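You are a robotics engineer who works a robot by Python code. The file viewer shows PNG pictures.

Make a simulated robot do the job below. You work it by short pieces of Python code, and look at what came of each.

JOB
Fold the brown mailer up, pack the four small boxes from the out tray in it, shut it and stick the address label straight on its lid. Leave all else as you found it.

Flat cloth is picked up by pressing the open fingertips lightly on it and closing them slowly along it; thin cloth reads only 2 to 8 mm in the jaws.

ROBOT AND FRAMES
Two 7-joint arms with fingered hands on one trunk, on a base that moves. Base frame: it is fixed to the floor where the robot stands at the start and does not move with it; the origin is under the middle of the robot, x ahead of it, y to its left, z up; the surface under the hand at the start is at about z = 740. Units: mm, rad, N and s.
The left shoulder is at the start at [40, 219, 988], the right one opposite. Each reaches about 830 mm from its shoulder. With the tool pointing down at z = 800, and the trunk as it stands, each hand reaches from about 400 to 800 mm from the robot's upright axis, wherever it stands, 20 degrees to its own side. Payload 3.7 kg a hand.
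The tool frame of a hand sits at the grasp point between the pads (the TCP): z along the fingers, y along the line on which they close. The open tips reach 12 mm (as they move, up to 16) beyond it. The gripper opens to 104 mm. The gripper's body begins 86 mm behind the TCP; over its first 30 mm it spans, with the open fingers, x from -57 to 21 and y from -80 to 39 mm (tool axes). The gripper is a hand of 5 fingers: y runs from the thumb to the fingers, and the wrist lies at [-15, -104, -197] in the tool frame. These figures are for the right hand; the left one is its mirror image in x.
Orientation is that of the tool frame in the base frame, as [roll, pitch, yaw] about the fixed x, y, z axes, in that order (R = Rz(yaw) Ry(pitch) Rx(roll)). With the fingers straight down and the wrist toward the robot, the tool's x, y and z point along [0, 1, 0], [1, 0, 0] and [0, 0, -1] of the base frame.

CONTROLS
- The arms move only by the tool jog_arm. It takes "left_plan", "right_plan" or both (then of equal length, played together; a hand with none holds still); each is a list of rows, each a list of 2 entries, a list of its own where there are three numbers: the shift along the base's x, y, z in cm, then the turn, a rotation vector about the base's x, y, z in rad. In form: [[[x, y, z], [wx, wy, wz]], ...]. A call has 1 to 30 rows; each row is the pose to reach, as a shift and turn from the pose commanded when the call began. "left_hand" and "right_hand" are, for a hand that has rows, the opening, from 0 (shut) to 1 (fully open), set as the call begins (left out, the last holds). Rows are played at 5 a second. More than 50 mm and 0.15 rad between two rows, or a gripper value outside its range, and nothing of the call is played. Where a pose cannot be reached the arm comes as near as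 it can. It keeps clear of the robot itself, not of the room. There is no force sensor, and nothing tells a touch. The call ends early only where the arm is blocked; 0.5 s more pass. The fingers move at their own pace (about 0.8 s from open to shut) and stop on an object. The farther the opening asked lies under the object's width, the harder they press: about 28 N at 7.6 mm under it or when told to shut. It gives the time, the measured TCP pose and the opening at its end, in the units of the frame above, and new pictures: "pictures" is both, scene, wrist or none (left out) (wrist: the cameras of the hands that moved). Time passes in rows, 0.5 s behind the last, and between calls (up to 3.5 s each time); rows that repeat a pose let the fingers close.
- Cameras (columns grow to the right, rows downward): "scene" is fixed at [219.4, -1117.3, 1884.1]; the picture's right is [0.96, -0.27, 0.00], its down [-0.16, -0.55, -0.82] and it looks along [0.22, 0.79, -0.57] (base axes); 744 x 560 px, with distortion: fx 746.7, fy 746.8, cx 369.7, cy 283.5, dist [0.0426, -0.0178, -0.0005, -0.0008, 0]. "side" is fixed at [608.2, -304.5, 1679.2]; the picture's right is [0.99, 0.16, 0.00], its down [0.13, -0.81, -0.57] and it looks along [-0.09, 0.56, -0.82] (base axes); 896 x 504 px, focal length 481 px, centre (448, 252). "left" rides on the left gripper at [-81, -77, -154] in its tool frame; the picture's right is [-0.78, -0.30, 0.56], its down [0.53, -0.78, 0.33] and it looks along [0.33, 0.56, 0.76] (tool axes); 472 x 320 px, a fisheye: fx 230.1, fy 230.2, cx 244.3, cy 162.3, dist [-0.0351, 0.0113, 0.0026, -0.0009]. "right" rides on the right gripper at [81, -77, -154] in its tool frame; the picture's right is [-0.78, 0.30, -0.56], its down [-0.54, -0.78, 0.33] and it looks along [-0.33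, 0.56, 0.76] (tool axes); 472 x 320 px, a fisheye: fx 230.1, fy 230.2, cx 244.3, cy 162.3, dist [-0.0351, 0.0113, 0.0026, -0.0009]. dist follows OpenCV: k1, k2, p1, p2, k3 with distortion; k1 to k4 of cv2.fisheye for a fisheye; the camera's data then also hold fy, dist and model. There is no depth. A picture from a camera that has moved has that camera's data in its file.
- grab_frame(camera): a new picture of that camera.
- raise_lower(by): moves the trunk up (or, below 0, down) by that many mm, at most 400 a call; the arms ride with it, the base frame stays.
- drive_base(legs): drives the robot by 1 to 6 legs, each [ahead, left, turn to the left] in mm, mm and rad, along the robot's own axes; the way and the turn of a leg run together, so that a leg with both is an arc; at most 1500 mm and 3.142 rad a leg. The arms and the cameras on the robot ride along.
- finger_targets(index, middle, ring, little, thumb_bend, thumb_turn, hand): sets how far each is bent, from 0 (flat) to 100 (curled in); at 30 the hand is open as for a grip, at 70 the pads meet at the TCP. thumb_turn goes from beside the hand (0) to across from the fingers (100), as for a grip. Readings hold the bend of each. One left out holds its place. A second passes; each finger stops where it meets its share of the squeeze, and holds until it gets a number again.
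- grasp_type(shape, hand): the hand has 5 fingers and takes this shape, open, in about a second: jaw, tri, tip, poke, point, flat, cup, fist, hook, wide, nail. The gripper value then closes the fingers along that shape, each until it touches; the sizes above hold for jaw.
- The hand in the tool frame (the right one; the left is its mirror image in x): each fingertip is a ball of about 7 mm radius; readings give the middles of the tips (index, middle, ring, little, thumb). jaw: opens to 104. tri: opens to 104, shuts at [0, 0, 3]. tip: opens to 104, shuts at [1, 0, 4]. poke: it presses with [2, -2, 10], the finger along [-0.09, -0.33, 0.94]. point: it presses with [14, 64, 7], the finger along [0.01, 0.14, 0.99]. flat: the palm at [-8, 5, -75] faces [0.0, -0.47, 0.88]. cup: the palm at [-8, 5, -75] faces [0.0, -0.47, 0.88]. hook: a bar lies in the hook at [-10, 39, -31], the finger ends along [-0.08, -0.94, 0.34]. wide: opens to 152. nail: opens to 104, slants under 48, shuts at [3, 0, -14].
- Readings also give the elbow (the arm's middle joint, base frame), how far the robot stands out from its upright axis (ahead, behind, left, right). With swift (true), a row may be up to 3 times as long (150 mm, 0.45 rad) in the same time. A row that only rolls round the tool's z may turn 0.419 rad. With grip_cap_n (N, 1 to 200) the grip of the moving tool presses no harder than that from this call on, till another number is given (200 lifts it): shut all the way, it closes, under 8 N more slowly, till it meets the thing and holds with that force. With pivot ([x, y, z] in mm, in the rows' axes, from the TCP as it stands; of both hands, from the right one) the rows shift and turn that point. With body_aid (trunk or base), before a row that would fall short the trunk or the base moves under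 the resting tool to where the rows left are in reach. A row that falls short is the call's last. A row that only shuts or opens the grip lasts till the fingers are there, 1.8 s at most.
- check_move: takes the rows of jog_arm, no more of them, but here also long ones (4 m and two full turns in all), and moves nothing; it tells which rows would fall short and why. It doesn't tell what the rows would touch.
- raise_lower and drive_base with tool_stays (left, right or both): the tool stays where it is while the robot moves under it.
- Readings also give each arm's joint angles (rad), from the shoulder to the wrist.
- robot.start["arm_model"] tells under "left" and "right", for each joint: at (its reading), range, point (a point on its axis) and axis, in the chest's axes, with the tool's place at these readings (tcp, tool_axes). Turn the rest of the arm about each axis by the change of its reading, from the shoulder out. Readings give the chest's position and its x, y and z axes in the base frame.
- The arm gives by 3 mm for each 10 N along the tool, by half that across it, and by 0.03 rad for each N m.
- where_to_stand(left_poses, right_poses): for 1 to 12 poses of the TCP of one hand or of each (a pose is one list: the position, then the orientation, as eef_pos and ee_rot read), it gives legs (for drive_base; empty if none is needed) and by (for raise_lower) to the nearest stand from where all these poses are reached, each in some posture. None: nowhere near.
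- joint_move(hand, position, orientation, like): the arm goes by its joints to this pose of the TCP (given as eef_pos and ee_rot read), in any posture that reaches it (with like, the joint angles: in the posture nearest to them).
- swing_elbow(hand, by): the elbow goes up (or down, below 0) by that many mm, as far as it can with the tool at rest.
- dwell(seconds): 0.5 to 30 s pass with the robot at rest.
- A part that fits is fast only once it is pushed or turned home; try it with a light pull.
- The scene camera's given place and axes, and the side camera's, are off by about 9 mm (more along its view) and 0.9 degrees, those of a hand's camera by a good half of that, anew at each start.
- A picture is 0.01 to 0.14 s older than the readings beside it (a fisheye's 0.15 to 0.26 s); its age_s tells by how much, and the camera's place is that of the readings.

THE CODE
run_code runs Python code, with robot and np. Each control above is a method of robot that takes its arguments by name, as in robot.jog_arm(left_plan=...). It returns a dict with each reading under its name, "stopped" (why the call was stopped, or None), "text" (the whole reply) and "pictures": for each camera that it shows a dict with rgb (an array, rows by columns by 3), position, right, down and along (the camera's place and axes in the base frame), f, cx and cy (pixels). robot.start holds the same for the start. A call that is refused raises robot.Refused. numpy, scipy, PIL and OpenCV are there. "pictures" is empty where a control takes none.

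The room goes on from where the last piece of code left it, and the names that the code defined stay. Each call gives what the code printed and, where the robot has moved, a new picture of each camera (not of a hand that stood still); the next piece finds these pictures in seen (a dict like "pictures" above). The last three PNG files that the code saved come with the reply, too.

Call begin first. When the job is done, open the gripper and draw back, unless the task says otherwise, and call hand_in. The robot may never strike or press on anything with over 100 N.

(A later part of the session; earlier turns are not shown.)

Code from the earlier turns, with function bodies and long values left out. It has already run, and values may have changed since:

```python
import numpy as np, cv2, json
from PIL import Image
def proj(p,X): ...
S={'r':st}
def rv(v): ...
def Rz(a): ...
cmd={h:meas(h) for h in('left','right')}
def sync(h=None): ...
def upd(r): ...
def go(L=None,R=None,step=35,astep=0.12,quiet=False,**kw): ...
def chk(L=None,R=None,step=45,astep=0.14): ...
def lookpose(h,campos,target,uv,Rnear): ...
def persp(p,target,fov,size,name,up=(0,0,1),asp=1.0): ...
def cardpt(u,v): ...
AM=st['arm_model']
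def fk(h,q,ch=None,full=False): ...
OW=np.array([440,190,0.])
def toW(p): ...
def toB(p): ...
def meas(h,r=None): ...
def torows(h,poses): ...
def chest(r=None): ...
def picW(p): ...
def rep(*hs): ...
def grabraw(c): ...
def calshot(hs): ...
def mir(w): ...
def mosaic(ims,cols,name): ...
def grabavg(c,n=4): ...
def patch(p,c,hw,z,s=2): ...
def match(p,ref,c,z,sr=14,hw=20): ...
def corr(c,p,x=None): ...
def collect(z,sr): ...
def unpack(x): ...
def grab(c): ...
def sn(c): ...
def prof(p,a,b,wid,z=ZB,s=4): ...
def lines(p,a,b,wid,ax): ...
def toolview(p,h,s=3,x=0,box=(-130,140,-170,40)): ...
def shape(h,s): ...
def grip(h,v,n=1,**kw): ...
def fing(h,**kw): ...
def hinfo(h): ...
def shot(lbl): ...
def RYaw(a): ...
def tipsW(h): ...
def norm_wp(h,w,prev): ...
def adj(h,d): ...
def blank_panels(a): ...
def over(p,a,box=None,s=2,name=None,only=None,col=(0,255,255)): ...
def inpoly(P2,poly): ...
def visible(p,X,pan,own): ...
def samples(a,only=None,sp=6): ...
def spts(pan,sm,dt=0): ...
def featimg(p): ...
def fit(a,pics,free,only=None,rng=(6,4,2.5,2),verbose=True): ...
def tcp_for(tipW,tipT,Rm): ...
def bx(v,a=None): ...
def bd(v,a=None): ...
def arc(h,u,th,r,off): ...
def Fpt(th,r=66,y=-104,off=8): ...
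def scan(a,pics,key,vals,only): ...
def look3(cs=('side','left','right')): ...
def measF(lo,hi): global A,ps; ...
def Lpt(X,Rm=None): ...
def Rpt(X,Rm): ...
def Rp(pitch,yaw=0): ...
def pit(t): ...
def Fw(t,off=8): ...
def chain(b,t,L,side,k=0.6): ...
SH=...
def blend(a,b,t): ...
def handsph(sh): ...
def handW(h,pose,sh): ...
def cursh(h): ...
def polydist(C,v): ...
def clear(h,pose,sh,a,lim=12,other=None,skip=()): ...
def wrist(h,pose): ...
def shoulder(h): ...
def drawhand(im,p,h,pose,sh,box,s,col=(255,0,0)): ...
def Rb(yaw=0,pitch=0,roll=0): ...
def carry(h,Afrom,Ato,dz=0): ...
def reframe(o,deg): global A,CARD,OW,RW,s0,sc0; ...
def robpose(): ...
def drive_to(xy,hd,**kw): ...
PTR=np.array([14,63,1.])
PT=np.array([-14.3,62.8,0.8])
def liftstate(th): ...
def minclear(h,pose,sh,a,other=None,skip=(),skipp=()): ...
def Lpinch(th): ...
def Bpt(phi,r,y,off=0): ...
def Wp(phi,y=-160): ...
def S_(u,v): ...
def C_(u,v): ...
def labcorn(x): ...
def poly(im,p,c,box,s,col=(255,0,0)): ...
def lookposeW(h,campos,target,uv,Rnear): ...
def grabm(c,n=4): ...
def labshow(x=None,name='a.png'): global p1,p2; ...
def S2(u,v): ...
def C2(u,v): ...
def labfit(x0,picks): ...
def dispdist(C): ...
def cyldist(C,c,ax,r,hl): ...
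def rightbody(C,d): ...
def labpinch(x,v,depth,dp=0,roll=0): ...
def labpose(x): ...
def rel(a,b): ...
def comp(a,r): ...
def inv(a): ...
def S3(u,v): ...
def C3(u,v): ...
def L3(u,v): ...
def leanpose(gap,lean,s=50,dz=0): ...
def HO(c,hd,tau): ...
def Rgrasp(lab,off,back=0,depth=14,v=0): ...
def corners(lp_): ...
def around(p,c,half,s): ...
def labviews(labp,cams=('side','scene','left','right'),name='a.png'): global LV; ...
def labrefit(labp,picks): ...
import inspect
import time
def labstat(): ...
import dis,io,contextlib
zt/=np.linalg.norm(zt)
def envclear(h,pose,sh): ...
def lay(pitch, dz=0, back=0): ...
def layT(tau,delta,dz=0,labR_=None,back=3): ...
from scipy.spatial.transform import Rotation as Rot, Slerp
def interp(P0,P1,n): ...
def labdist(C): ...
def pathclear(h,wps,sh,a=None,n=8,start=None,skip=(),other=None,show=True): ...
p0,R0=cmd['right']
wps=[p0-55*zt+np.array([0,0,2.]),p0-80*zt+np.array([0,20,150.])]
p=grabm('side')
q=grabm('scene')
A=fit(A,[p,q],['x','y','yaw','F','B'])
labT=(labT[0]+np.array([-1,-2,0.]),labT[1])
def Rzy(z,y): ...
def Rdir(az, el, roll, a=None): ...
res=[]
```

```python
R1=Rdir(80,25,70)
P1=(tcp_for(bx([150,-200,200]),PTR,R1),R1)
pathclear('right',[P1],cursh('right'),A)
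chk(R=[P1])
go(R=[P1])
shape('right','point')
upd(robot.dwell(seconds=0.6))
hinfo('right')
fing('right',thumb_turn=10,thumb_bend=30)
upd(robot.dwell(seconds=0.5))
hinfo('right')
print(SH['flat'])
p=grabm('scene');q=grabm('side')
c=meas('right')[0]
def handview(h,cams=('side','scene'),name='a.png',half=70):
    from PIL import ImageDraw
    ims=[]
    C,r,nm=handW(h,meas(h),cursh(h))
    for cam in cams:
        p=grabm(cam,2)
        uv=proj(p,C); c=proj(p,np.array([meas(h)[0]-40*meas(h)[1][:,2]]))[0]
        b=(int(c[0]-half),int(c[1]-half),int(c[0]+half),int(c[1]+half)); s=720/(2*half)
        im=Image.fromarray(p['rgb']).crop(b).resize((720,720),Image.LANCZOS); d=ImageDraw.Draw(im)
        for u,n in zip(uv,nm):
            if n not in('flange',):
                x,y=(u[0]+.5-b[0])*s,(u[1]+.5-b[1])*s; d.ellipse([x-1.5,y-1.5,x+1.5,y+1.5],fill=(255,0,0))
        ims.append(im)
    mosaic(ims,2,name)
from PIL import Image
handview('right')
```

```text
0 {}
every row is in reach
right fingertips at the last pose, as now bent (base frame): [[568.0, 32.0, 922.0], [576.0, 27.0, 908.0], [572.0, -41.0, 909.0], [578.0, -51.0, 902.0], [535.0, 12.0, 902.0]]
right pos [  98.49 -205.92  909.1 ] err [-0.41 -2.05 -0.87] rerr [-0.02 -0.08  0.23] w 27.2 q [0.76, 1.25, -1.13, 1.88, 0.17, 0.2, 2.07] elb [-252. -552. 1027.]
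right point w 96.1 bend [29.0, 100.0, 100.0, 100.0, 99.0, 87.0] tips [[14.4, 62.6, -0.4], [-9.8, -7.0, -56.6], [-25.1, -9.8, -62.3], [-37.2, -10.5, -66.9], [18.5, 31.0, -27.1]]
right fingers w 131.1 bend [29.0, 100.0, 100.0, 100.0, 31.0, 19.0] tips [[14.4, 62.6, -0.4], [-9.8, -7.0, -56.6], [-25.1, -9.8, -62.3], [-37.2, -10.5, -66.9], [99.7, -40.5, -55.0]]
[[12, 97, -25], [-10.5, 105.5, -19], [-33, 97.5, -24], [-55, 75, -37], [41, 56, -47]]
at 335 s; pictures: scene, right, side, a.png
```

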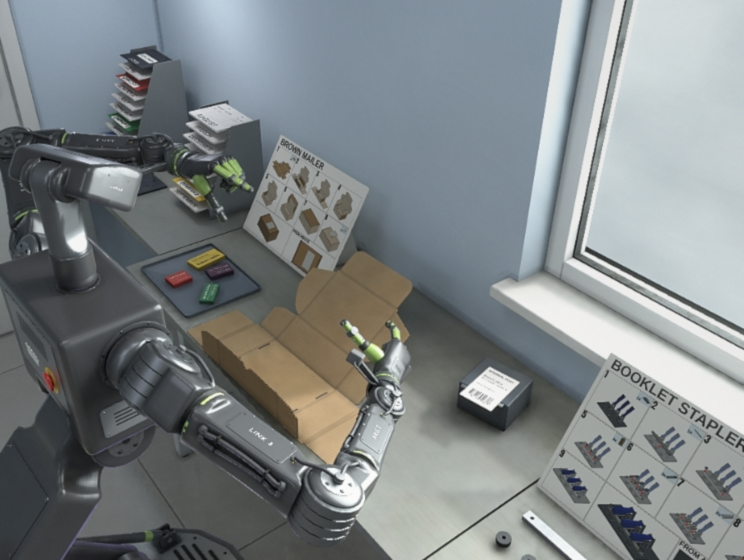

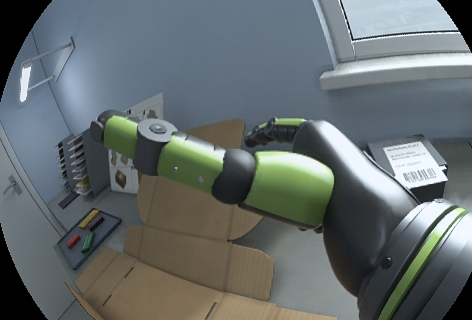

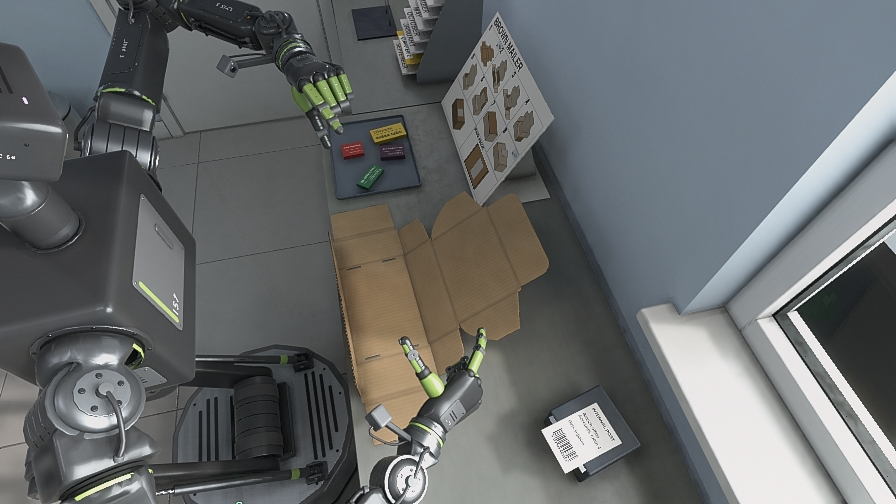

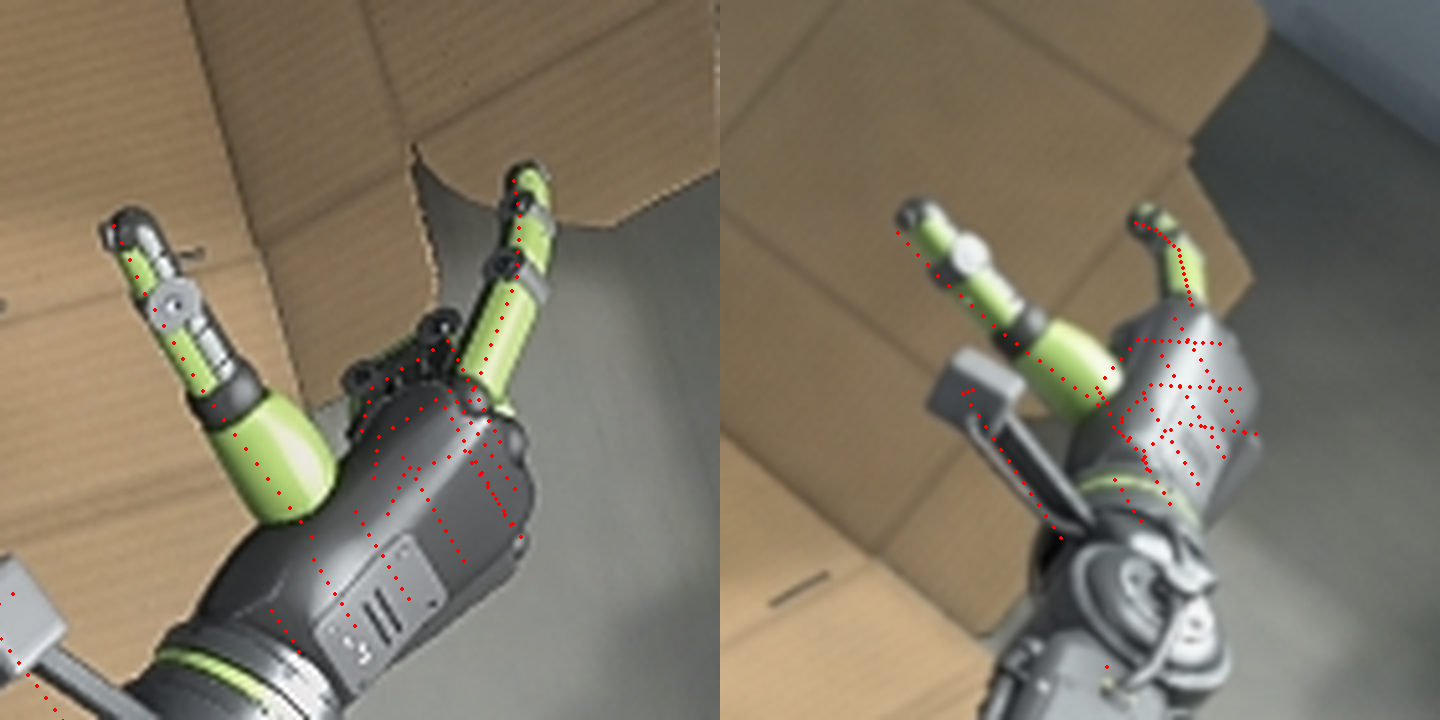

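```python
SH['pointT']=np.array([[14.4,62.6,-0.4],[-9.8,-7,-56.6],[-25.1,-9.8,-62.3],[-37.2,-10.5,-66.9],[99.7,-40.5,-55.]])
IT=SH['pointT'][0]
res=[]
for az in (65,75,85,95):
  for el in (10,15,20,25,30):
    for ro in (60,75,90,105):
      R=Rdir(az,el,ro)
      P=(tcp_for(Bpt(23,167,-145),IT,R),R); P0=(tcp_for(Bpt(23,167,-196),IT,R),R)
      r=pathclear('right',[P],SH['pointT'],A,n=3,start=P0,show=False)[0]
      res.append((round(min(r['table'][0]-10,r['label'][0]-25,r['disp'][0]-20,r['box'][0]),1),az,el,ro,r))
res.sort(key=lambda t:-t[0])
for t in res[:8]: print(t)
J55=blend(np.array(SH['jaw0']),np.array(SH['jaw1']),0.55)
print(J55)
RH=Rb(0,-3,0)
mt=J55[1]*[-1,1,1]
def Lhold(z,x=-36,y=-60): 
    t=bx([x,y,0]); t[2]=z
    return (tcp_for(t,mt,RH),RH)
print(Lhold(749))
for B,l in ((33,0),(90,20),(110,10),(125,3),(134,2),(140,2)):
    print(B,clear('left',Lhold(749),J55,dict(A,B=B,lid=l),lim=25))
```

```text
(10.1, 95, 10, 105, {'table': (20.1, 'palm'), 'disp': (65.1, 'mid1'), 'label': (58.8, 'flange'), 'wall': (237.0, 'idx2'), 'box': (np.float64(10.698288462862251), 'WR-mid1')})
(np.float64(8.9), 95, 20, 90, {'table': (22.2, 'lit1'), 'disp': (52.3, 'lit1'), 'label': (54.0, 'flange'), 'wall': (237.0, 'idx2'), 'box': (np.float64(8.878700601198574), 'WR-idx1')})
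(np.float64(8.7), 95, 15, 105, {'table': (27.8, 'palm'), 'disp': (64.9, 'ring1'), 'label': (63.1, 'flange'), 'wall': (237.1, 'idx2'), 'box': (np.float64(8.665722122943741), 'WR-mid1')})
(np.float64(7.3), 95, 25, 75, {'table': (19.0, 'lit1'), 'disp': (38.6, 'lit1'), 'label': (38.9, 'flange'), 'wall': (237.0, 'idx2'), 'box': (np.float64(7.3302417248853855), 'WR-idx1')})
(6.7, 85, 15, 90, {'table': (16.7, 'lit1'), 'disp': (71.0, 'lit1'), 'label': (80.5, 'palm'), 'wall': (239.0, 'idx3'), 'box': (np.float64(8.036710979676453), 'WR-idx1')})
(6.7, 95, 15, 90, {'table': (16.7, 'lit1'), 'disp': (54.6, 'lit1'), 'label': (52.4, 'flange'), 'wall': (237.0, 'idx2'), 'box': (np.float64(11.987536901961008), 'WR-idx1')})
(np.float64(6.6), 95, 20, 105, {'table': (35.2, 'lit1'), 'disp': (64.3, 'ring1'), 'label': (65.7, 'palm'), 'wall': (237.1, 'idx2'), 'box': (np.float64(6.565145687491209), 'WR-mid1')})
(np.float64(5.7), 95, 25, 90, {'table': (28.0, 'lit1'), 'disp': (50.7, 'lit1'), 'label': (54.3, 'palm'), 'wall': (237.1, 'idx2'), 'box': (np.float64(5.676515008800965), 'WR-idx1')})
Traceback (most recent call last):
  File "code89", line 13, in <module>
    J55=blend(np.array(SH['jaw0']),np.array(SH['jaw1']),0.55)
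  File "code29", line 16, in blend
    def blend(a,b,t): return np.array(SH[a])*(1-t)+np.array(SH[b])*t
                                      ~~^^^
TypeError: unhashable type: 'numpy.ndarray'
at 335 s; pictures: none, as the robot has not moved
```

```python
J55=blend('jaw0','jaw1',0.55)
print(J55)
RH=Rb(0,-3,0)
mt=J55[1]*[-1,1,1]
def Lhold(z,x=-36,y=-60): 
    t=bx([x,y,0]); t[2]=z
    return (tcp_for(t,mt,RH),RH)
print(Lhold(749))
for B,l in ((33,0),(90,20),(110,10),(125,3),(134,2),(140,2)):
    print(B,clear('left',Lhold(749),J55,dict(A,B=B,lid=l),lim=25))
RW=Rdir(90,20,92)
def Wq(phi,y=-145,r=167): return (tcp_for(Bpt(phi,r,y),IT,RW),RW)
for phi,B,l,w in ((33,36,3,5),(50,38,18,25),(70,55,20,25),(90,74,20,25),(108,92,20,25)):
    a=dict(A,B=B,lid=l,WR=w)
    print(phi,clear('right',Wq(phi),SH['pointT'],a,lim=25,other=handW('left',Lhold(749),J55)),wrist('right',Wq(phi)))
Lw=[(Lhold(749)[0]+np.array([0,40,230.]),RH),Lhold(860),Lhold(760)]
pathclear('left',Lw,J55,A,other=handW('right',Wq(23,-196),SH['pointT']))
Rw=[(Wq(23,-200)[0]+np.array([-20,-10,90.]),RW),Wq(23,-200),Wq(23)]
pathclear('right',Rw,SH['pointT'],A)
chk(L=Lw); chk(R=Rw+[Wq(50),Wq(80),Wq(108)])
```

```text
[[  6.    35.6    3.45]
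 [-11.    35.6    4.  ]
 [-27.55  36.6    0.  ]
 [-42.55  35.85 -15.85]
 [  0.   -36.6    2.45]]
(array([-73.41, -77.86, 751.13]), array([[-0.05,  1.  ,  0.05],
       [ 1.  ,  0.05,  0.  ],
       [ 0.  ,  0.05, -1.  ]]))
33 ['base-mid3 -0', 'F-palm 7', 'table-th3 -1']
90 ['base-mid3 -0', 'F-palm 7', 'table-th3 -1']
110 ['base-mid3 -0', 'F-palm 7', 'table-th3 -1']
125 ['base-mid3 -0', 'F-palm 7', 'table-th3 -1']
134 ['base-mid3 -0', 'F-palm 7', 'lid-mid1 6', 'T-wrist -0', 'WR-idx1 19', 'table-th3 -1']
140 ['base-mid3 -0', 'F-palm 7', 'B-mid1 24', 'lid-mid1 -10', 'T-wrist -19', 'WR-palm 12', 'table-th3 -1']
Traceback (most recent call last):
  File "code90", line 15, in <module>
    print(phi,clear('right',Wq(phi),SH['pointT'],a,lim=25,other=handW('left',Lhold(749),J55)),wrist('right',Wq(phi)))
              ~~~~~^^^^^^^^^^^^^^^^^^^^^^^^^^^^^^^^^^^^^^^^^^^^^^^^^^^^^^^^^^^^^^^^^^^^^^^^^^
  File "code29", line 52, in clear
    C2,R2,N2=handW('left' if h=='right' else 'right',*other); D=np.linalg.norm(C[:,None]-C2[None],axis=2)-R_[:,None]-R2[None]; i,j=np.unravel_index(D.argmin(),D.shape)
             ~~~~~^^^^^^^^^^^^^^^^^^^^^^^^^^^^^^^^^^^^^^^^^^
TypeError: handW() takes 3 positional arguments but 4 were given
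at 335 s; pictures: none, as the robot has not moved
```

```python
for phi,B,l,w in ((33,36,3,5),(50,38,18,25),(70,55,20,25),(90,74,20,25),(108,92,20,25)):
    a=dict(A,B=B,lid=l,WR=w)
    print(phi,clear('right',Wq(phi),SH['pointT'],a,lim=25,other=(Lhold(749),J55)),wrist('right',Wq(phi)))
Lw=[(Lhold(749)[0]+np.array([0,40,230.]),RH),Lhold(860),Lhold(760)]
pathclear('left',Lw,J55,A,other=(Wq(23,-196),SH['pointT']))
Rw=[(Wq(23,-200)[0]+np.array([-20,-10,90.]),RW),Wq(23,-200),Wq(23)]
pathclear('right',Rw,SH['pointT'],A)
chk(L=Lw); chk(R=Rw+[Wq(50),Wq(80),Wq(108)])
```

```text
33 ['WR-idx2 -2'] [  61.42 -337.94  877.05]
50 ['WR-idx3 2'] [  28.75 -339.66  914.02]
70 ['WR-idx3 -3'] [ -21.41 -342.29  943.02]
90 ['WR-idx3 -6'] [ -78.45 -345.29  953.09]
108 ['WR-idx3 -6'] [-129.98 -348.    944.92]
0 {}
1 {'box': (np.float64(39.4131000759668), 'F-th3')}
2 {'table': (13.0, 'mid3'), 'box': (np.float64(10.269219738129095), 'table')}
0 {'box': (np.float64(56.89224523660255), 'WR-idx3')}
1 {'table': (23.8, 'lit1'), 'disp': (50.0, 'ring1'), 'label': (47.5, 'lit1'), 'box': (np.float64(17.781983717501173), 'WR-idx3')}
2 {'table': (23.8, 'lit1'), 'disp': (54.1, 'lit1'), 'label': (58.0, 'palm'), 'box': (np.float64(6.79495474285494), 'WR-idx1')}
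left hand would fall short: row 1, 2, 3 (row 1: joint 1, 7 at its end (1 is at the shoulder); short by 37.0 mm and 0.227 rad; another posture of the arm reaches the last pose; with body_aid the robot looks for a place from which the rows are in reach)
left fingertips at the last pose, as now bent (base frame): [[225.0, -188.0, 1219.0], [221.0, -148.0, 1287.0], [231.0, -133.0, 1290.0], [239.0, -123.0, 1292.0], [150.0, -126.0, 1282.0]]
every row is in reach
right fingertips at the last pose, as now bent (base frame): [[653.0, -27.0, 826.0], [619.0, -102.0, 782.0], [624.0, -108.0, 767.0], [630.0, -111.0, 756.0], [555.0, -127.0, 878.0]]
at 337 s; pictures: scene, side
```

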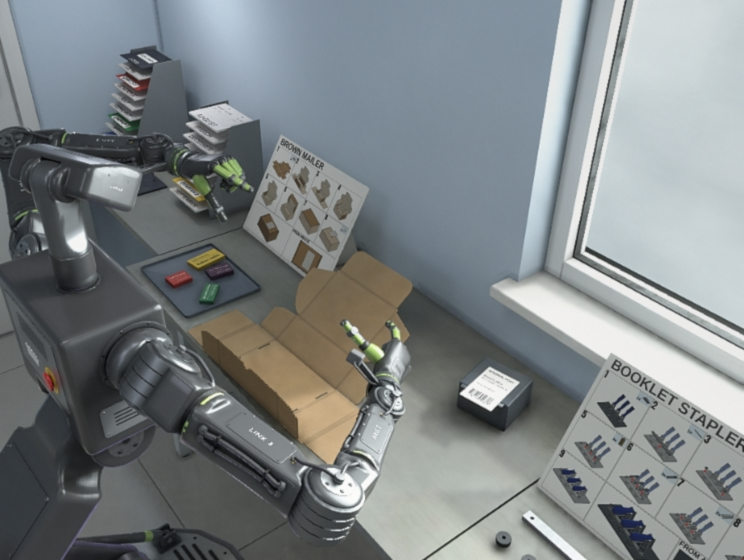

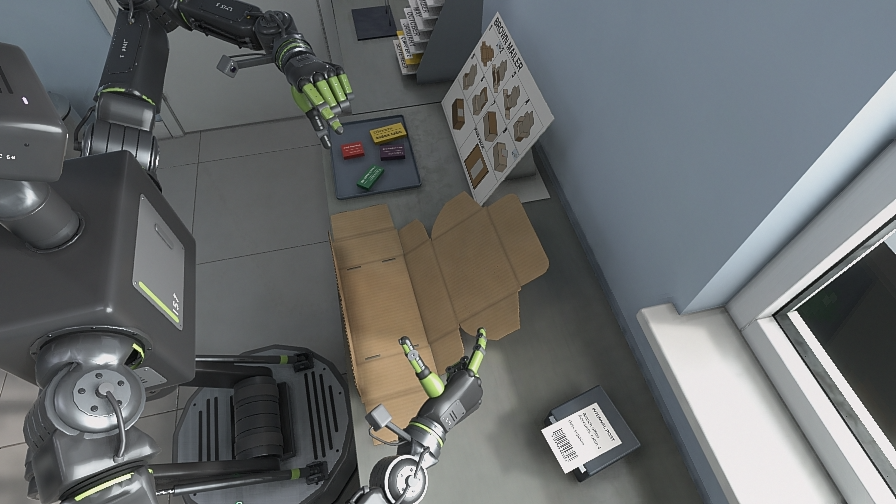

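```python
print([ (round(j['range'][0],2),round(j['range'][1],2)) for j in robot.start['arm_model']['left']['joints']] if isinstance(robot.start['arm_model']['left'],dict) and 'joints' in robot.start['arm_model']['left'] else robot.start['arm_model']['left'].keys())
rep('left') if rep.__code__.co_argcount>=1 else rep()
Lw=[(np.array([20,120,1000.]),Rb(-25,-35,0)),(np.array([-30,30,900.]),Rb(-10,-15,0)),Lhold(860),Lhold(760)]
pathclear('left',Lw,J55,A,other=(cmd['right'],SH['pointT']))
chk(L=Lw)
```

```text
dict_keys(['at', 'range', 'point', 'axis', 'slides', 'tcp', 'tool_axes'])
left pos [1108.65  -88.04 -332.62] err [ 1133.91  -171.65 -1489.42] rerr [100.66  69.28  68.7 ] w 97.2 q [2.57, 1.23, -2.34, 2.14, 0.2, 0.48, 1.73] elb [1227. -497.  -85.]
right pos [ 804.82  130.43 -461.55] err [  705.91   334.3  -1371.52] rerr [100.79  68.84  68.82] w 131.1 q [0.76, 1.25, -1.13, 1.88, 0.17, 0.19, 2.07] elb [ 755.  -84. -919.]
0 {}
1 {}
2 {'box': (np.float64(38.748050623357635), 'F-th3')}
3 {'table': (13.0, 'mid3'), 'box': (np.float64(10.269219738129095), 'table')}
left hand would fall short: row 3, 4 (row 3: joint 1, 7 at its end (1 is at the shoulder); short by 124.0 mm and 0.279 rad; another posture of the arm reaches the last pose; with body_aid the robot looks for a place from which the rows are in reach)
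left fingertips at the last pose, as now bent (base frame): [[225.0, -188.0, 1219.0], [221.0, -148.0, 1287.0], [231.0, -133.0, 1290.0], [239.0, -123.0, 1292.0], [150.0, -126.0, 1282.0]]
at 339 s; pictures: scene, side
```

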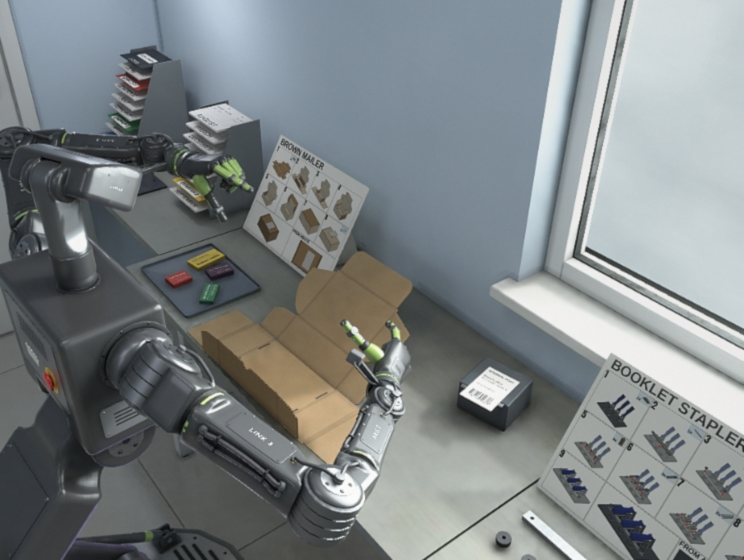

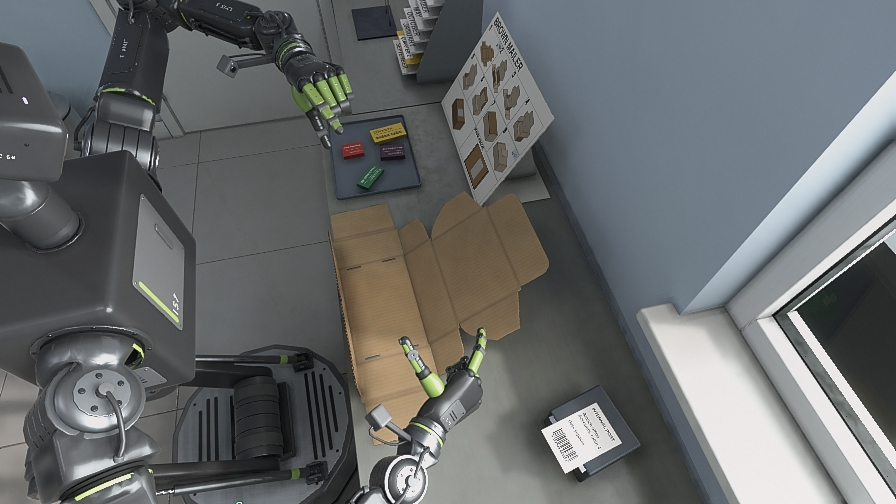

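```python
import types,builtins
def names(code):
    out=set()
    for ins in dis.get_instructions(code):
        if ins.opname in('LOAD_GLOBAL','LOAD_NAME'): out.add(ins.argval)
    for k in code.co_consts:
        if isinstance(k,types.CodeType): out|=names(k)
    return out
G_=globals()
used={}
for k,v in list(G_.items()):
    if isinstance(v,types.FunctionType) and v.__code__.co_filename.startswith('code'):
        for n in names(v.__code__):
            if n in G_ and not isinstance(G_[n],(types.FunctionType,types.ModuleType,type)): used.setdefault(n,[]).append(k)
for n,v in used.items(): print(n,':',v[:8],'=',str(G_[n])[:90].replace('\n',' '))
```

```text
S : ['meas', 'upd', 'rep', 'chest', 'calshot', 'toolview', 'hinfo', 'tipsW'] = {'r': {'stopped': None, 'text': 'time_s: 333.7\nleft_eef_pos: [334.1, 233.8, 1157.8]\nleft
RW : ['meas', 'torows', 'chest', 'toW', 'toB', 'picW', 'reframe', 'robpose'] = [[ 0.02  1.   -0.05]  [ 0.34  0.04  0.94]  [ 0.94 -0.03 -0.34]]
cmd : ['sync', 'torows', 'play', 'path', 'rep', 'chk', 'grip', 'adj'] = {'left': (array([ -25.27,   83.61, 1156.8 ]), array([[ 0.94,  0.24,  0.25],        [ 0.35,
robot : ['play', 'chk', 'grabraw', 'calshot', 'shape', 'fing', 'drive_to'] = <__main__.Robot object at 0x7f02995bc980>
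CAM : ['lookpose', 'lookposeW'] = {'left': (array([ -80.58,  -77.12, -153.7 ]), array([[-0.78,  0.54,  0.33],        [-0.3 ,
P0 : ['lookpose', 'lookposeW'] = (array([ 171.14, -194.29,  808.04]), array([[ 0.19,  0.97, -0.12],        [ 0.51,  0.01,  
cBR : ['cardpt'] = [552.6 491.  735. ]
cBL : ['cardpt'] = [390.5 897.  735. ]
cTL : ['cardpt'] = [536. 959. 990.]
AM : ['fk'] = {'left': {'at': [1.2055, 0.87755, -0.46216, 1.93592, 1.07704, -1.94447, 0.62151], 'range':
OW : ['toW', 'toB'] = [386.87 169.04   0.  ]
cal : ['calshot'] = [{'r': {'stopped': None, 'text': 'time_s: 24.2\nleft_eef_pos: [321.7, 469.0, 996.9]\nleft_
CORR : ['corr'] = {'left': array([-1.23,  1.23, -0.59,  0.12,  0.23,  0.34]), 'right': array([ 2.82, -1.86, 
feats : ['collect'] = [[  51.  115.]  [ -32.  115.]  [  52. -112.]  [ -31. -112.]  [  89.  122.]  [  89. -122.] 
views : ['collect'] = [('left', {'position': array([-115.01,  219.93, 1153.1 ]), 'right': array([-0.3 , -0.78, -
side0 : ['collect'] = {'position': array([  29.93, -521.46, 1679.2 ]), 'right': array([ 0.99, -0.11,  0.  ]), 'd
nf : ['unpack'] = 28
seen : ['sn'] = {'scene': {'position': array([  219.4, -1117.3,  1884.1]), 'right': array([ 0.96, -0.27,  
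ims : ['shot'] = [<PIL.Image.Image image mode=RGB size=675x525 at 0x7F02874B3610>, <PIL.Image.Image image m
RD : ['RYaw', 'Rp', 'Rb', 'labpinch'] = [[ 0.  1.  0.]  [ 1.  0.  0.]  [ 0.  0. -1.]]
A : ['bx', 'bd', 'measF', 'Rp', 'Rb', 'reframe', 'liftstate'] = {'x': np.float64(-5.479688763057353), 'y': np.float64(-3.1867420218328313), 'yaw': np.floa
UZ : ['arc'] = [0. 0. 1.]
FO : ['measF'] = ['F', 'FEL', 'FER']
ps : ['measF'] = [{'position': array([  22.89, -515.01, 1678.35]), 'right': array([ 0.97, -0.22,  0.01]), '
PT : ['Lpt'] = [-14.3  62.8   0.8]
RL : ['Lpt'] = [[ 0.98  0.17  0.  ]  [ 0.17 -0.98  0.  ]  [ 0.    0.   -1.  ]]
PTR : ['Rpt'] = [14. 63.  1.]
SH : ['blend', 'handsph'] = {'point': [[14, 63, 1], [-10.5, -7.5, -57.5], [-25, -10, -63], [-37, -10, -67], [18, 31, -
MCP : ['handsph'] = [[ 12.  34. -83.]  [ -9.  36. -82.]  [-29.  33. -83.]  [-47.  28. -85.]]
_hs : ['handsph'] = {(np.float64(14.5), np.float64(62.9), np.float64(0.0), np.float64(-10.4), np.float64(-8.0)
FLEN : ['handsph'] = [(47, 26, 16), (51, 29, 17), (48, 27, 16), (38, 21, 15)]
CARD : ['clear', 'reframe'] = [[ 421.05  627.18  999.69]  [ 412.45  198.78 1010.18]  [ 272.78  209.14  742.78]  [ 273.98
s0 : ['reframe'] = {'position': array([  22.89, -515.01, 1678.35]), 'right': array([ 0.97, -0.22,  0.01]), 'd
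sc0 : ['reframe'] = {'position': array([ -639.21, -1128.3 ,  1882.42]), 'right': array([ 0.79, -0.61,  0.02]),
loc : ['Lpinch'] = [-153.01  -37.69   68.  ]
LW : ['labcorn', 'corners'] = 77.0
LL : ['labcorn', 'labpinch', 'corners'] = 115.0
p2 : ['labshow'] = {'position': array([ -639.21, -1128.3 ,  1882.42]), 'right': array([ 0.79, -0.61,  0.02]),
p1 : ['labshow'] = {'position': array([  22.89, -515.01, 1678.35]), 'right': array([ 0.97, -0.22,  0.01]), 'd
DY : ['dispdist', 'leanpose'] = [-0.23  0.97  0.  ]
DX : ['dispdist', 'leanpose'] = [0.97 0.23 0.  ]
DO : ['dispdist', 'leanpose'] = [ 259.6 -316.9    0. ]
ja : ['rightbody'] = [[-0.32 -0.95 -0.  ]  [-0.68  0.23 -0.7 ]  [ 0.6  -0.37 -0.7 ]  [ 0.2  -0.79  0.58]  [ 0.9
LV : ['labviews', 'labrefit'] = {'side': ({'position': array([  22.89, -515.01, 1678.35]), 'right': array([ 0.97, -0.22,  
labp : ['labstat'] = (array([ 240.21, -381.53,  816.  ]), array([[ 0.  , -0.23,  0.97],        [ 0.  ,  0.97,  
zt : ['lay', 'layT'] = [0.97 0.23 0.  ]
flat : ['lay'] = (array([ 249.43, -376.74,  814.15]), array([[ 0.15, -0.09,  0.98],        [ 0.99,  0.05, -
yt : ['layT'] = [-0.23  0.97  0.  ]
labR : ['layT'] = (array([-6.23,  2.38, -8.18]), array([[ 0.04,  0.93,  0.37],        [-1.  ,  0.07, -0.07],
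labT : ['layT', 'labdist'] = (array([ 239.21, -383.53,  816.  ]), array([[ 0.  , -0.23,  0.97],        [ 0.  ,  0.97,  
LABON : ['pathclear'] = True
mt : ['Lhold'] = [11.  35.6  4. ]
RH : ['Lhold'] = [[-0.05  1.    0.05]  [ 1.    0.05  0.  ]  [ 0.    0.05 -1.  ]]
IT : ['Wq'] = [14.4 62.6 -0.4]
at 339 s; pictures: none, as the robot has not moved
```

```python
RWING=RW.copy()
def Wq(phi,y=-145,r=167): return (tcp_for(Bpt(phi,r,y),IT,RWING),RWING)
ref=LV['side'][0]; ref2=LV['scene'][0]
yw=21.76
for it in range(3):
    RW=Rz(yw); p=grabm('side',1)
    e=np.degrees(np.arctan2(p['right'][1],p['right'][0])-np.arctan2(ref['right'][1],ref['right'][0]))
    yw+=e; print(yw,e)
RW=Rz(yw); RW_SAVE=RW.copy(); OW_SAVE=OW.copy()
print(grabm('side',1)['position']-ref['position'],grabm('scene',1)['position']-ref2['position'])
print(meas('left')[0],cmd['left'][0],meas('right')[0],cmd['right'][0])
PROT=set(used)-{'A','labp','LV','S','cmd','ims','ps','seen','_hs','labT','labR','LABON','P0','p1','p2','loc','ja','flat'}
print(sorted(PROT))
rep()
Lw=[(np.array([20,120,1000.]),Rb(-25,-35,0)),(np.array([-30,30,900.]),Rb(-10,-15,0)),Lhold(860),Lhold(760)]
chk(L=Lw)
Rw=[(Wq(23,-200)[0]+np.array([-20,-10,90.]),RWING),Wq(23,-200),Wq(23)]
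chk(R=Rw+[Wq(50),Wq(80),Wq(108)])
```

```text
22.099999999999998 0.33999999999999475
22.10000000000001 1.1131941385122309e-14
22.099999999999984 -2.3854160110976374e-14
[0. 0. 0.] [ 0. -0.  0.]
[ -24.53   79.86 1157.8 ] [ -25.27   83.61 1156.8 ] [  97.34 -203.19  909.4 ] [  98.91 -203.87  909.97]
['AM', 'CAM', 'CARD', 'CORR', 'DO', 'DX', 'DY', 'FLEN', 'FO', 'IT', 'LL', 'LW', 'MCP', 'OW', 'PT', 'PTR', 'RD', 'RH', 'RL', 'RW', 'SH', 'UZ', 'cBL', 'cBR', 'cTL', 'cal', 'feats', 'mt', 'nf', 'robot', 's0', 'sc0', 'side0', 'views', 'yt', 'zt']
left pos [ -24.53   79.86 1157.8 ] err [ 0.74 -3.75  1.  ] rerr [ 0.11  0.04 -0.12] w 97.2 q [2.57, 1.23, -2.34, 2.14, 0.2, 0.48, 1.73] elb [-316.  475. 1197.]
right pos [  97.34 -203.19  909.4 ] err [-1.57  0.68 -0.57] rerr [-0.09 -0.09  0.17] w 131.1 q [0.76, 1.25, -1.13, 1.88, 0.17, 0.19, 2.07] elb [-252. -553. 1026.]
left hand would fall short: row 1, 2, 3, 4 (row 1: joint 3 at its end (1 is at the shoulder); short by 101.0 mm and 0.524 rad; another posture of the arm reaches the last pose; with body_aid the robot looks for a place from which the rows are in reach)
left fingertips at the last pose, as now bent (base frame): [[400.0, 93.0, 762.0], [339.0, 74.0, 809.0], [329.0, 87.0, 817.0], [323.0, 96.0, 824.0], [295.0, 44.0, 757.0]]
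every row is in reach
right fingertips at the last pose, as now bent (base frame): [[467.0, 44.0, 899.0], [428.0, -41.0, 898.0], [430.0, -52.0, 886.0], [433.0, -60.0, 876.0], [394.0, -24.0, 1011.0]]
at 341 s; pictures: scene, side
```

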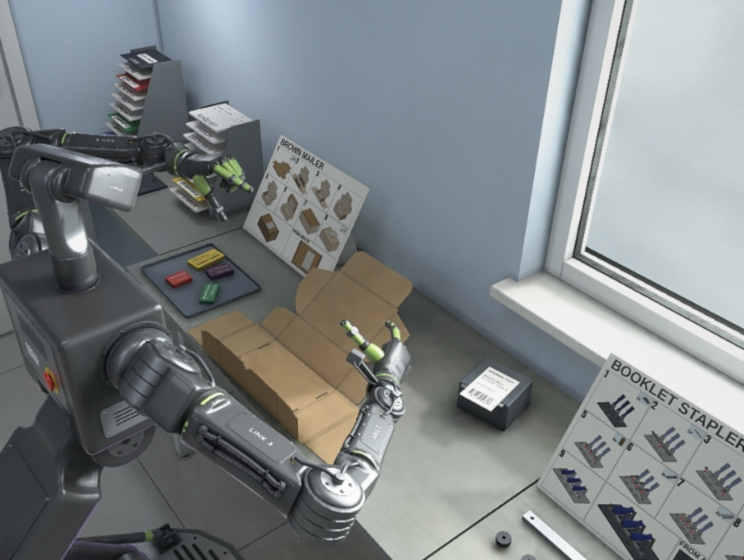

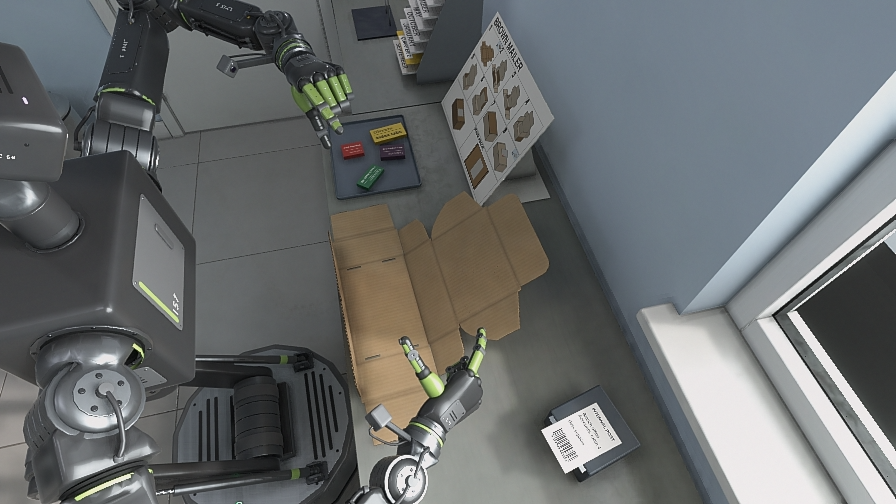

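```python
print(AM['left']['range'])
upd(robot.swing_elbow(hand='left',by=-130))
sync('left')
rep()
chk(L=Lw)
```

```text
[[-1.15192, 2.96706], [-0.40143, 2.56563], [-2.56563, 2.56563], [0.03491, 2.51327], [-2.86234, 2.86234], [-2.00713, 2.00713], [-3.00197, 3.00197]]
left pos [ -24.34   79.78 1157.6 ] err [0. 0. 0.] rerr [0. 0. 0.] w 97.2 q [1.22, 1.22, -0.77, 2.14, -0.77, 0.63, 2.6] elb [-276.  475. 1074.]
right pos [  97.54 -202.95  909.4 ] err [-1.37  0.92 -0.57] rerr [ 0.24  0.24 -0.03] w 134.5 q [0.77, 1.25, -1.14, 1.89, 0.17, 0.19, 2.08] elb [-254. -551. 1025.]
left hand would fall short: row 1, 2, 3, 4 (row 1: joint 3, 7 at its end (1 is at the shoulder); short by 93.0 mm and 0.506 rad; another posture of the arm reaches the last pose; with body_aid the robot looks for a place from which the rows are in reach)
left fingertips at the last pose, as now bent (base frame): [[398.0, 96.0, 761.0], [337.0, 77.0, 808.0], [327.0, 90.0, 816.0], [321.0, 99.0, 823.0], [293.0, 47.0, 756.0]]
at 346 s; pictures: scene, side
```

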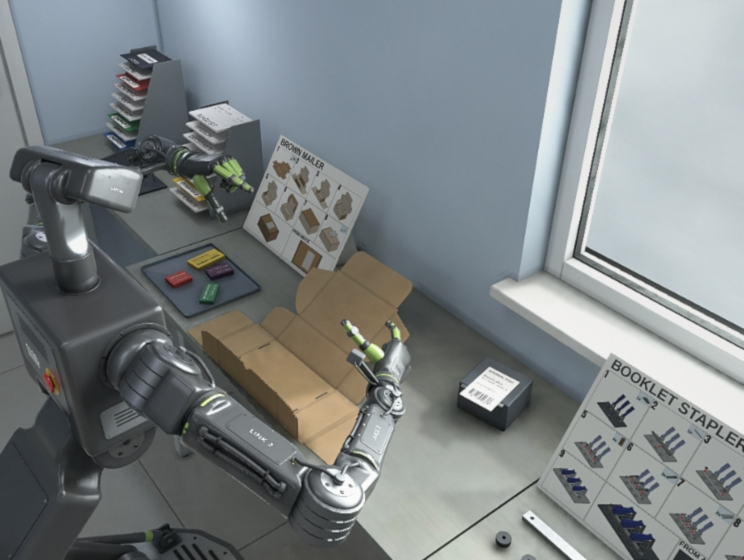

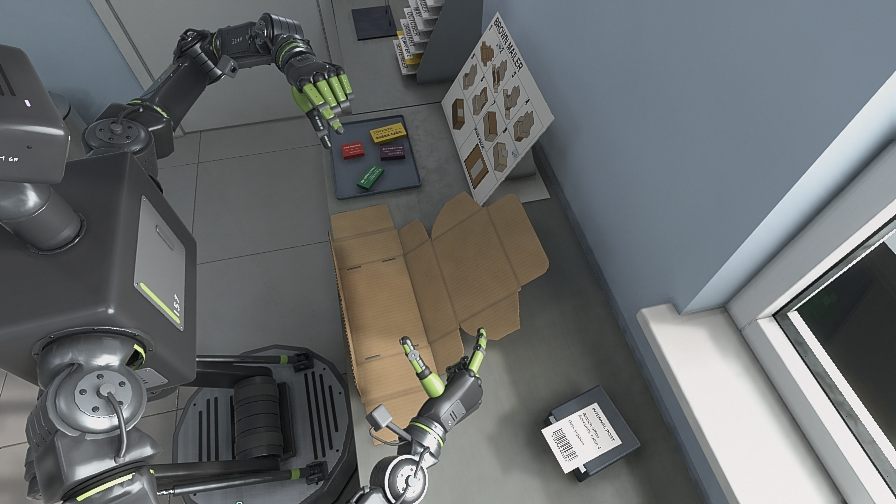

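```python
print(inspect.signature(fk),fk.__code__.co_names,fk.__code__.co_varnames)
print(chest())
print([k for k in S['r'].keys()])
for k in('point','axis','tcp','tool_axes','at','slides'): print(k,AM['left'][k])
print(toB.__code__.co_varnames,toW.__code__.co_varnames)
print(fk('left',S['r']['left_joints'] if 'left_joints' in S['r'] else AM['left']['at']))
```

```text
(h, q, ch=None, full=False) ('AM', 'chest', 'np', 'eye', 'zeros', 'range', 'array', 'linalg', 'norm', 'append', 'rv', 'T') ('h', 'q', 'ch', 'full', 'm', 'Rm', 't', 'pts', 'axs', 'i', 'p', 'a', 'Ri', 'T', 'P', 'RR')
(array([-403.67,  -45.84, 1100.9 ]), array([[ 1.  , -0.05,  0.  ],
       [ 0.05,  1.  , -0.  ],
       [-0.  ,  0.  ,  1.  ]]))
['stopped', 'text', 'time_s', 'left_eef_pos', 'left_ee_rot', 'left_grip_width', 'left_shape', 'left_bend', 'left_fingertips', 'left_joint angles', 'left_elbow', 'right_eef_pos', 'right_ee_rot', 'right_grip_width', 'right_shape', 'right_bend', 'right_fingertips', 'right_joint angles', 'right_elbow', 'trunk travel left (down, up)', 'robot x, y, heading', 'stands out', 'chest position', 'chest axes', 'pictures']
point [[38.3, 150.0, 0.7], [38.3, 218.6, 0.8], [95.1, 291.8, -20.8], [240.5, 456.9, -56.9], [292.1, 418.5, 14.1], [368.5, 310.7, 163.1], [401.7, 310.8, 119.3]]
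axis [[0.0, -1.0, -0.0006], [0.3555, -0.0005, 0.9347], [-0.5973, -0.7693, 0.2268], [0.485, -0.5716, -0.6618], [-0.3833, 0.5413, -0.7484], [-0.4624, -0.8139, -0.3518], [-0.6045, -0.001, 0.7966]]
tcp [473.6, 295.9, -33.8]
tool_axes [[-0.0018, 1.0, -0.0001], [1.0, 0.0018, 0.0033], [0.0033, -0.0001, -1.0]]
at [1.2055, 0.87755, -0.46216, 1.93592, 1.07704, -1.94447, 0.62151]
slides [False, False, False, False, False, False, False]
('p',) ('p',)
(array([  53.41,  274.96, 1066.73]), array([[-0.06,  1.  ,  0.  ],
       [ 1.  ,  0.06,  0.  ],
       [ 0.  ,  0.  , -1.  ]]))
at 346 s; pictures: none, as the robot has not moved
```

```python
def qnow(h): return np.array(S['r'][h+'_joint angles'],float)
def fkj(h,q,ch=None):
    m=AM[h]; c,Rc=chest() if ch is None else ch
    Rm=np.eye(3); t=np.zeros(3); pts=[];axs=[]
    for i in range(7):
        p=Rm@np.array(m['point'][i])+t; a=np.array(m['axis'][i]); a=Rm@(a/np.linalg.norm(a))
        pts.append(c+Rc@p); axs.append(Rc@a)
        d=q[i]-m['at'][i]; K=np.array([[0,-a[2],a[1]],[a[2],0,-a[0]],[-a[1],a[0],0]]); Ri=np.eye(3)+np.sin(d)*K+(1-np.cos(d))*K@K
        Rm=Ri@Rm; t=Ri@(t-p)+p
    return c+Rc@(Rm@np.array(m['tcp'])+t), Rc@Rm@np.array(m['tool_axes']).T, np.array(pts), np.array(axs)
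def ik1(h,pose,q0,ch=None,it=40):
    q=np.array(q0,float); rg=np.array(AM[h]['range'])
    for k in range(it):
        p,Rm,pts,axs=fkj(h,q,ch)
        e=np.r_[(pose[0]-p)/300,Rot.from_matrix(pose[1]@Rm.T).as_rotvec()]
        n=np.linalg.norm(e)
        if n<2e-3: return q
        J=np.vstack([np.cross(axs,p-pts).T/300,axs.T])
        if n>0.5: e*=0.5/n
        q=np.clip(q+J.T@np.linalg.solve(J@J.T+1e-3*np.eye(6),e),rg[:,0],rg[:,1])
    return None
def qmargin(h,q):
    rg=np.array(AM[h]['range']); return np.minimum(q-rg[:,0],rg[:,1]-q)
def ikall(h,pose,ch=None,n=60,seed=0,top=6,show=True):
    rng_=np.random.default_rng(seed); rg=np.array(AM[h]['range']); out=[]
    for k in range(n):
        q0=rng_.uniform(rg[:,0]*0.8,rg[:,1]*0.8); q0[:4]=[rng_.uniform(0,2.4),rng_.uniform(0,1.5),rng_.uniform(-2,0.6),rng_.uniform(1,2.2)]
        q=ik1(h,pose,q0,ch)
        if q is not None: out.append((qmargin(h,q)[[0,1,2,4,5,6]].min(),q,fkj(h,q,ch)[2][3]))
    out.sort(key=lambda t:-t[0])
    if show:
        for m,q,e in out[:top]: print('margin %.2f'%m,q,'elbow',e.round())
    return out
print(fkj('left',qnow('left'))[0],meas('left')[0]); print(fkj('right',qnow('right'))[0],meas('right')[0])
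t0_=time.time()
sol=ikall('left',Lhold(749),top=12)
print(time.time()-t0_)
sol=ikall('left',(np.array([-20,120,960.]),Rb(-10,-25,0)),top=8)
```

```text
[ -26.22   79.35 1157.94] [ -24.34   79.78 1157.6 ]
[  97.92 -204.85  910.01] [  97.54 -202.95  909.4 ]
margin 0.37 [ 1.45 -0.01 -2.07  2.07  0.65 -1.64  2.26] elbow [ -63.  172. 1053.]
margin 0.35 [ 1.43  0.01 -2.05  2.07 -2.51  1.65 -0.9 ] elbow [ -64.  176. 1047.]
margin 0.34 [ 1.4   0.02 -2.03  2.07 -2.53  1.67 -0.93] elbow [ -65.  179. 1040.]
margin 0.28 [ 0.03 -0.12 -0.94  2.07 -0.59 -1.69  0.71] elbow [-352.  121.  789.]
margin 0.25 [ 1.67 -0.15 -2.23  2.07 -2.35  1.45 -0.67] elbow [ -63.  128. 1121.]
margin 0.24 [-0.02 -0.16 -0.9   2.07  2.51  1.65 -2.49] elbow [-367.  108.  791.]
margin 0.23 [ 0.15 -0.04 -1.03  2.07 -0.49 -1.77  0.84] elbow [-317.  147.  791.]
margin 0.22 [ 1.22  0.09 -1.88  2.07  0.47 -1.78  2.03] elbow [-82. 201. 986.]
margin 0.22 [-0.05 -0.18 -0.88  2.07 -0.65 -1.63  0.62] elbow [-374.  102.  792.]
margin 0.21 [-0.05 -0.19 -0.88  2.07 -0.66 -1.63  0.61] elbow [-376.  100.  793.]
margin 0.19 [ 0.24  0.   -1.09  2.07 -0.42 -1.82  0.93] elbow [-293.  163.  795.]
margin 0.18 [ 1.2   0.1  -1.87  2.07 -2.68  1.79 -1.13] elbow [-84. 203. 982.]
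0.806208610534668
at 346 s; pictures: none, as the robot has not moved
```

```python
print(S['r']['trunk travel left (down, up)'],S['r']['stands out'])
c_,Rc_=chest()
def Lhold(z,x=-36,y=-60,yaw=0,pitch=-3): 
    t=bx([x,y,0]); t[2]=z; R_=Rb(yaw,pitch,0)
    return (tcp_for(t,mt,R_),R_)
for dz in (0,60,120):
    for yaw in (0,-20):
        sol=ikall('left',Lhold(749,yaw=yaw),ch=(c_+[0,0,dz],Rc_),n=80,show=False)
        sol=[s_ for s_ in sol if s_[1][5]<0 and s_[0]>0.05]
        sol.sort(key=lambda t:-t[1][1])
        print(dz,yaw,[(round(m,2),round(q[1],2),e.round().tolist()) for m,q,e in sol[::max(1,len(sol)//5)]])
for yaw in (0,-10,-20):
    print(yaw,clear('left',Lhold(749,yaw=yaw),J55,dict(A,B=130),lim=25))
# second push: finger on the back of the back wall
res=[]
for az in (95,105,115,125):
  for el in (20,35,50,65,80):
    for ro in (-30,0,30,60):
      R_=Rdir(az,el,ro)
      sc=[]
      for B_ in (50,70,90,110,134):
        P_=(tcp_for(Bpt(B_,70,-100,off=9),IT,R_),R_)
        C_,r_,nm_=handW('right',P_,SH['pointT'])
        m=minclear('right',P_,SH['point'],dict(A,B=B_),skip=('idx3',))
        e=pathclear('right',[P_],SH['point'],None,n=1,start=P_,show=False)[0]
        sc.append(round(min(m[0],e['label'][0]-20,e['disp'][0]-15)))
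      res.append((min(sc[1:]),az,el,ro,sc))
res.sort(key=lambda t:-t[0])
for t in res[:10]: print(t)
print(Bpt(90,70,-100,off=9),Bpt(90,70,-100))
```

```text
[-342.0, 130.0] [562.0, 380.0, 587.0, 586.0]
0 0 [(np.float64(0.09), np.float64(0.15), [-147.0, 216.0, 886.0]), (np.float64(0.08), np.float64(0.14), [-181.0, 211.0, 855.0]), (np.float64(0.09), np.float64(0.12), [-209.0, 203.0, 833.0]), (np.float64(0.31), np.float64(0.04), [-68.0, 184.0, 1029.0]), (np.float64(0.25), np.float64(-0.15), [-363.0, 112.0, 790.0])]
0 -20 [(np.float64(0.38), np.float64(0.33), [-156.0, 272.0, 895.0]), (np.float64(0.35), np.float64(0.32), [-190.0, 265.0, 861.0]), (np.float64(0.35), np.float64(0.25), [-246.0, 241.0, 820.0]), (np.float64(0.41), np.float64(0.05), [-336.0, 177.0, 787.0]), (np.float64(0.23), np.float64(-0.05), [-62.0, 162.0, 1142.0])]
60 0 [(np.float64(0.25), np.float64(0.18), [-178.0, 223.0, 919.0]), (np.float64(0.26), np.float64(0.17), [-145.0, 221.0, 950.0]), (np.float64(0.31), np.float64(0.12), [-272.0, 201.0, 863.0]), (np.float64(0.38), np.float64(-0.02), [-72.0, 168.0, 1072.0]), (np.float64(0.22), np.float64(-0.18), [-411.0, 101.0, 854.0]), (np.float64(0.05), np.float64(-0.35), [-449.0, 51.0, 878.0])]
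60 -20 [(np.float64(0.53), np.float64(0.35), [-190.0, 276.0, 926.0]), (np.float64(0.55), np.float64(0.34), [-146.0, 273.0, 967.0]), (np.float64(0.56), np.float64(0.27), [-283.0, 248.0, 867.0]), (np.float64(0.57), np.float64(0.17), [-337.0, 213.0, 849.0]), (np.float64(0.36), np.float64(-0.04), [-403.0, 148.0, 846.0]), (np.float64(0.09), np.float64(-0.31), [-454.0, 65.0, 874.0])]
120 0 [(np.float64(0.42), np.float64(0.19), [-211.0, 223.0, 955.0]), (np.float64(0.41), np.float64(0.17), [-165.0, 220.0, 990.0]), (np.float64(0.42), np.float64(0.13), [-138.0, 211.0, 1015.0]), (np.float64(0.46), np.float64(0.06), [-344.0, 178.0, 906.0]), (np.float64(0.25), np.float64(-0.09), [-81.0, 146.0, 1111.0]), (np.float64(0.1), np.float64(-0.3), [-449.0, 66.0, 932.0])]
120 -20 [(np.float64(0.69), np.float64(0.35), [-215.0, 273.0, 967.0]), (np.float64(0.71), np.float64(0.34), [-242.0, 270.0, 950.0]), (np.float64(0.69), np.float64(0.29), [-300.0, 250.0, 923.0]), (np.float64(0.62), np.float64(0.22), [-336.0, 230.0, 912.0]), (np.float64(0.48), np.float64(0.07), [-392.0, 183.0, 904.0]), (np.float64(0.15), np.float64(-0.25), [-457.0, 81.0, 929.0])]
0 ['base-mid3 -0', 'F-palm 7', 'lid-mid1 19', 'table-th3 -1']
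-10 ['base-mid3 -0', 'F-palm 6', 'lid-ring1 18', 'T-wrist 24', 'table-th3 -1']
-20 ['base-mid3 -0', 'F-palm 6', 'lid-lit1 13', 'T-wrist 17', 'table-th3 -1']
(5, 125, 50, -30, [1, 5, 9, 11, 13])
(3, 115, 50, -30, [-12, 3, 7, 10, 12])
(3, 125, 65, -30, [-9, 3, 7, 11, 13])
(2, 115, 65, -30, [-10, 2, 6, 10, 13])
(2, 125, 65, 0, [-11, 2, 6, 10, 12])
(1, 105, 50, -30, [-13, 1, 6, 8, 10])
(1, 105, 65, -30, [-14, 1, 5, 9, 12])
(1, 115, 65, 0, [-14, 1, 5, 8, 11])
(0, 125, 35, -30, [-9, 6, 10, 11, 0])
(0, 125, 80, -30, [-15, 0, 5, 10, 13])
[ 85.35 -98.55 811.  ] [ 76.36 -99.02 811.  ]
at 346 s; pictures: none, as the robot has not moved
```

```python
upd(robot.raise_lower(by=40)); sync('left'); sync('right')
shape('left','jaw')
Lw=[(np.array([70,10,1010.]),Rb(-35,-15,0)),Lhold(870,yaw=-20),Lhold(760,yaw=-20)]
print([np.linalg.norm(wrist('left',w_)-shoulder('left')).round() for w_ in Lw])
Rw=[(Wq(23,-200)[0]+np.array([-20,-10,90.]),RWING),Wq(23,-200),Wq(23)]
pathclear('left',Lw,J55,A,other=(Rw[0],SH['pointT']))
chk(L=Lw)
chk(R=Rw+[Wq(50),Wq(80),Wq(108),Wq(122)])
for phi,B_,l_,w_ in ((108,92,20,25),(122,105,22,25)):
    print(phi,clear('right',Wq(phi),SH['pointT'],dict(A,B=B_,lid=l_,WR=w_),lim=25,other=(Lhold(749,yaw=-20),J55)),clear('left',Lhold(749,yaw=-20),J55,dict(A,B=B_,lid=l_,WR=w_),lim=25))
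```

```text
[np.float64(336.0), np.float64(287.0), np.float64(334.0)]
0 {}
1 {'box': (np.float64(47.045112640066876), 'F-th3')}
2 {'table': (13.0, 'mid3'), 'box': (np.float64(10.269219738129095), 'table')}
every row is in reach
left fingertips at the last pose, as now bent (base frame): [[399.0, 81.0, 763.0], [398.0, 98.0, 762.0], [397.0, 114.0, 765.0], [388.0, 129.0, 782.0], [282.0, 77.0, 758.0]]
every row is in reach
right fingertips at the last pose, as now bent (base frame): [[433.0, 27.0, 883.0], [395.0, -58.0, 882.0], [396.0, -69.0, 871.0], [399.0, -76.0, 861.0], [360.0, -40.0, 995.0]]
108 ['WR-idx3 -6'] ['base-mid3 -0', 'F-palm 6', 'table-th3 -1']
122 ['WR-idx3 -6'] ['base-mid3 -0', 'F-palm 6', 'table-th3 -1']
at 350 s; pictures: scene, right, left, side
```

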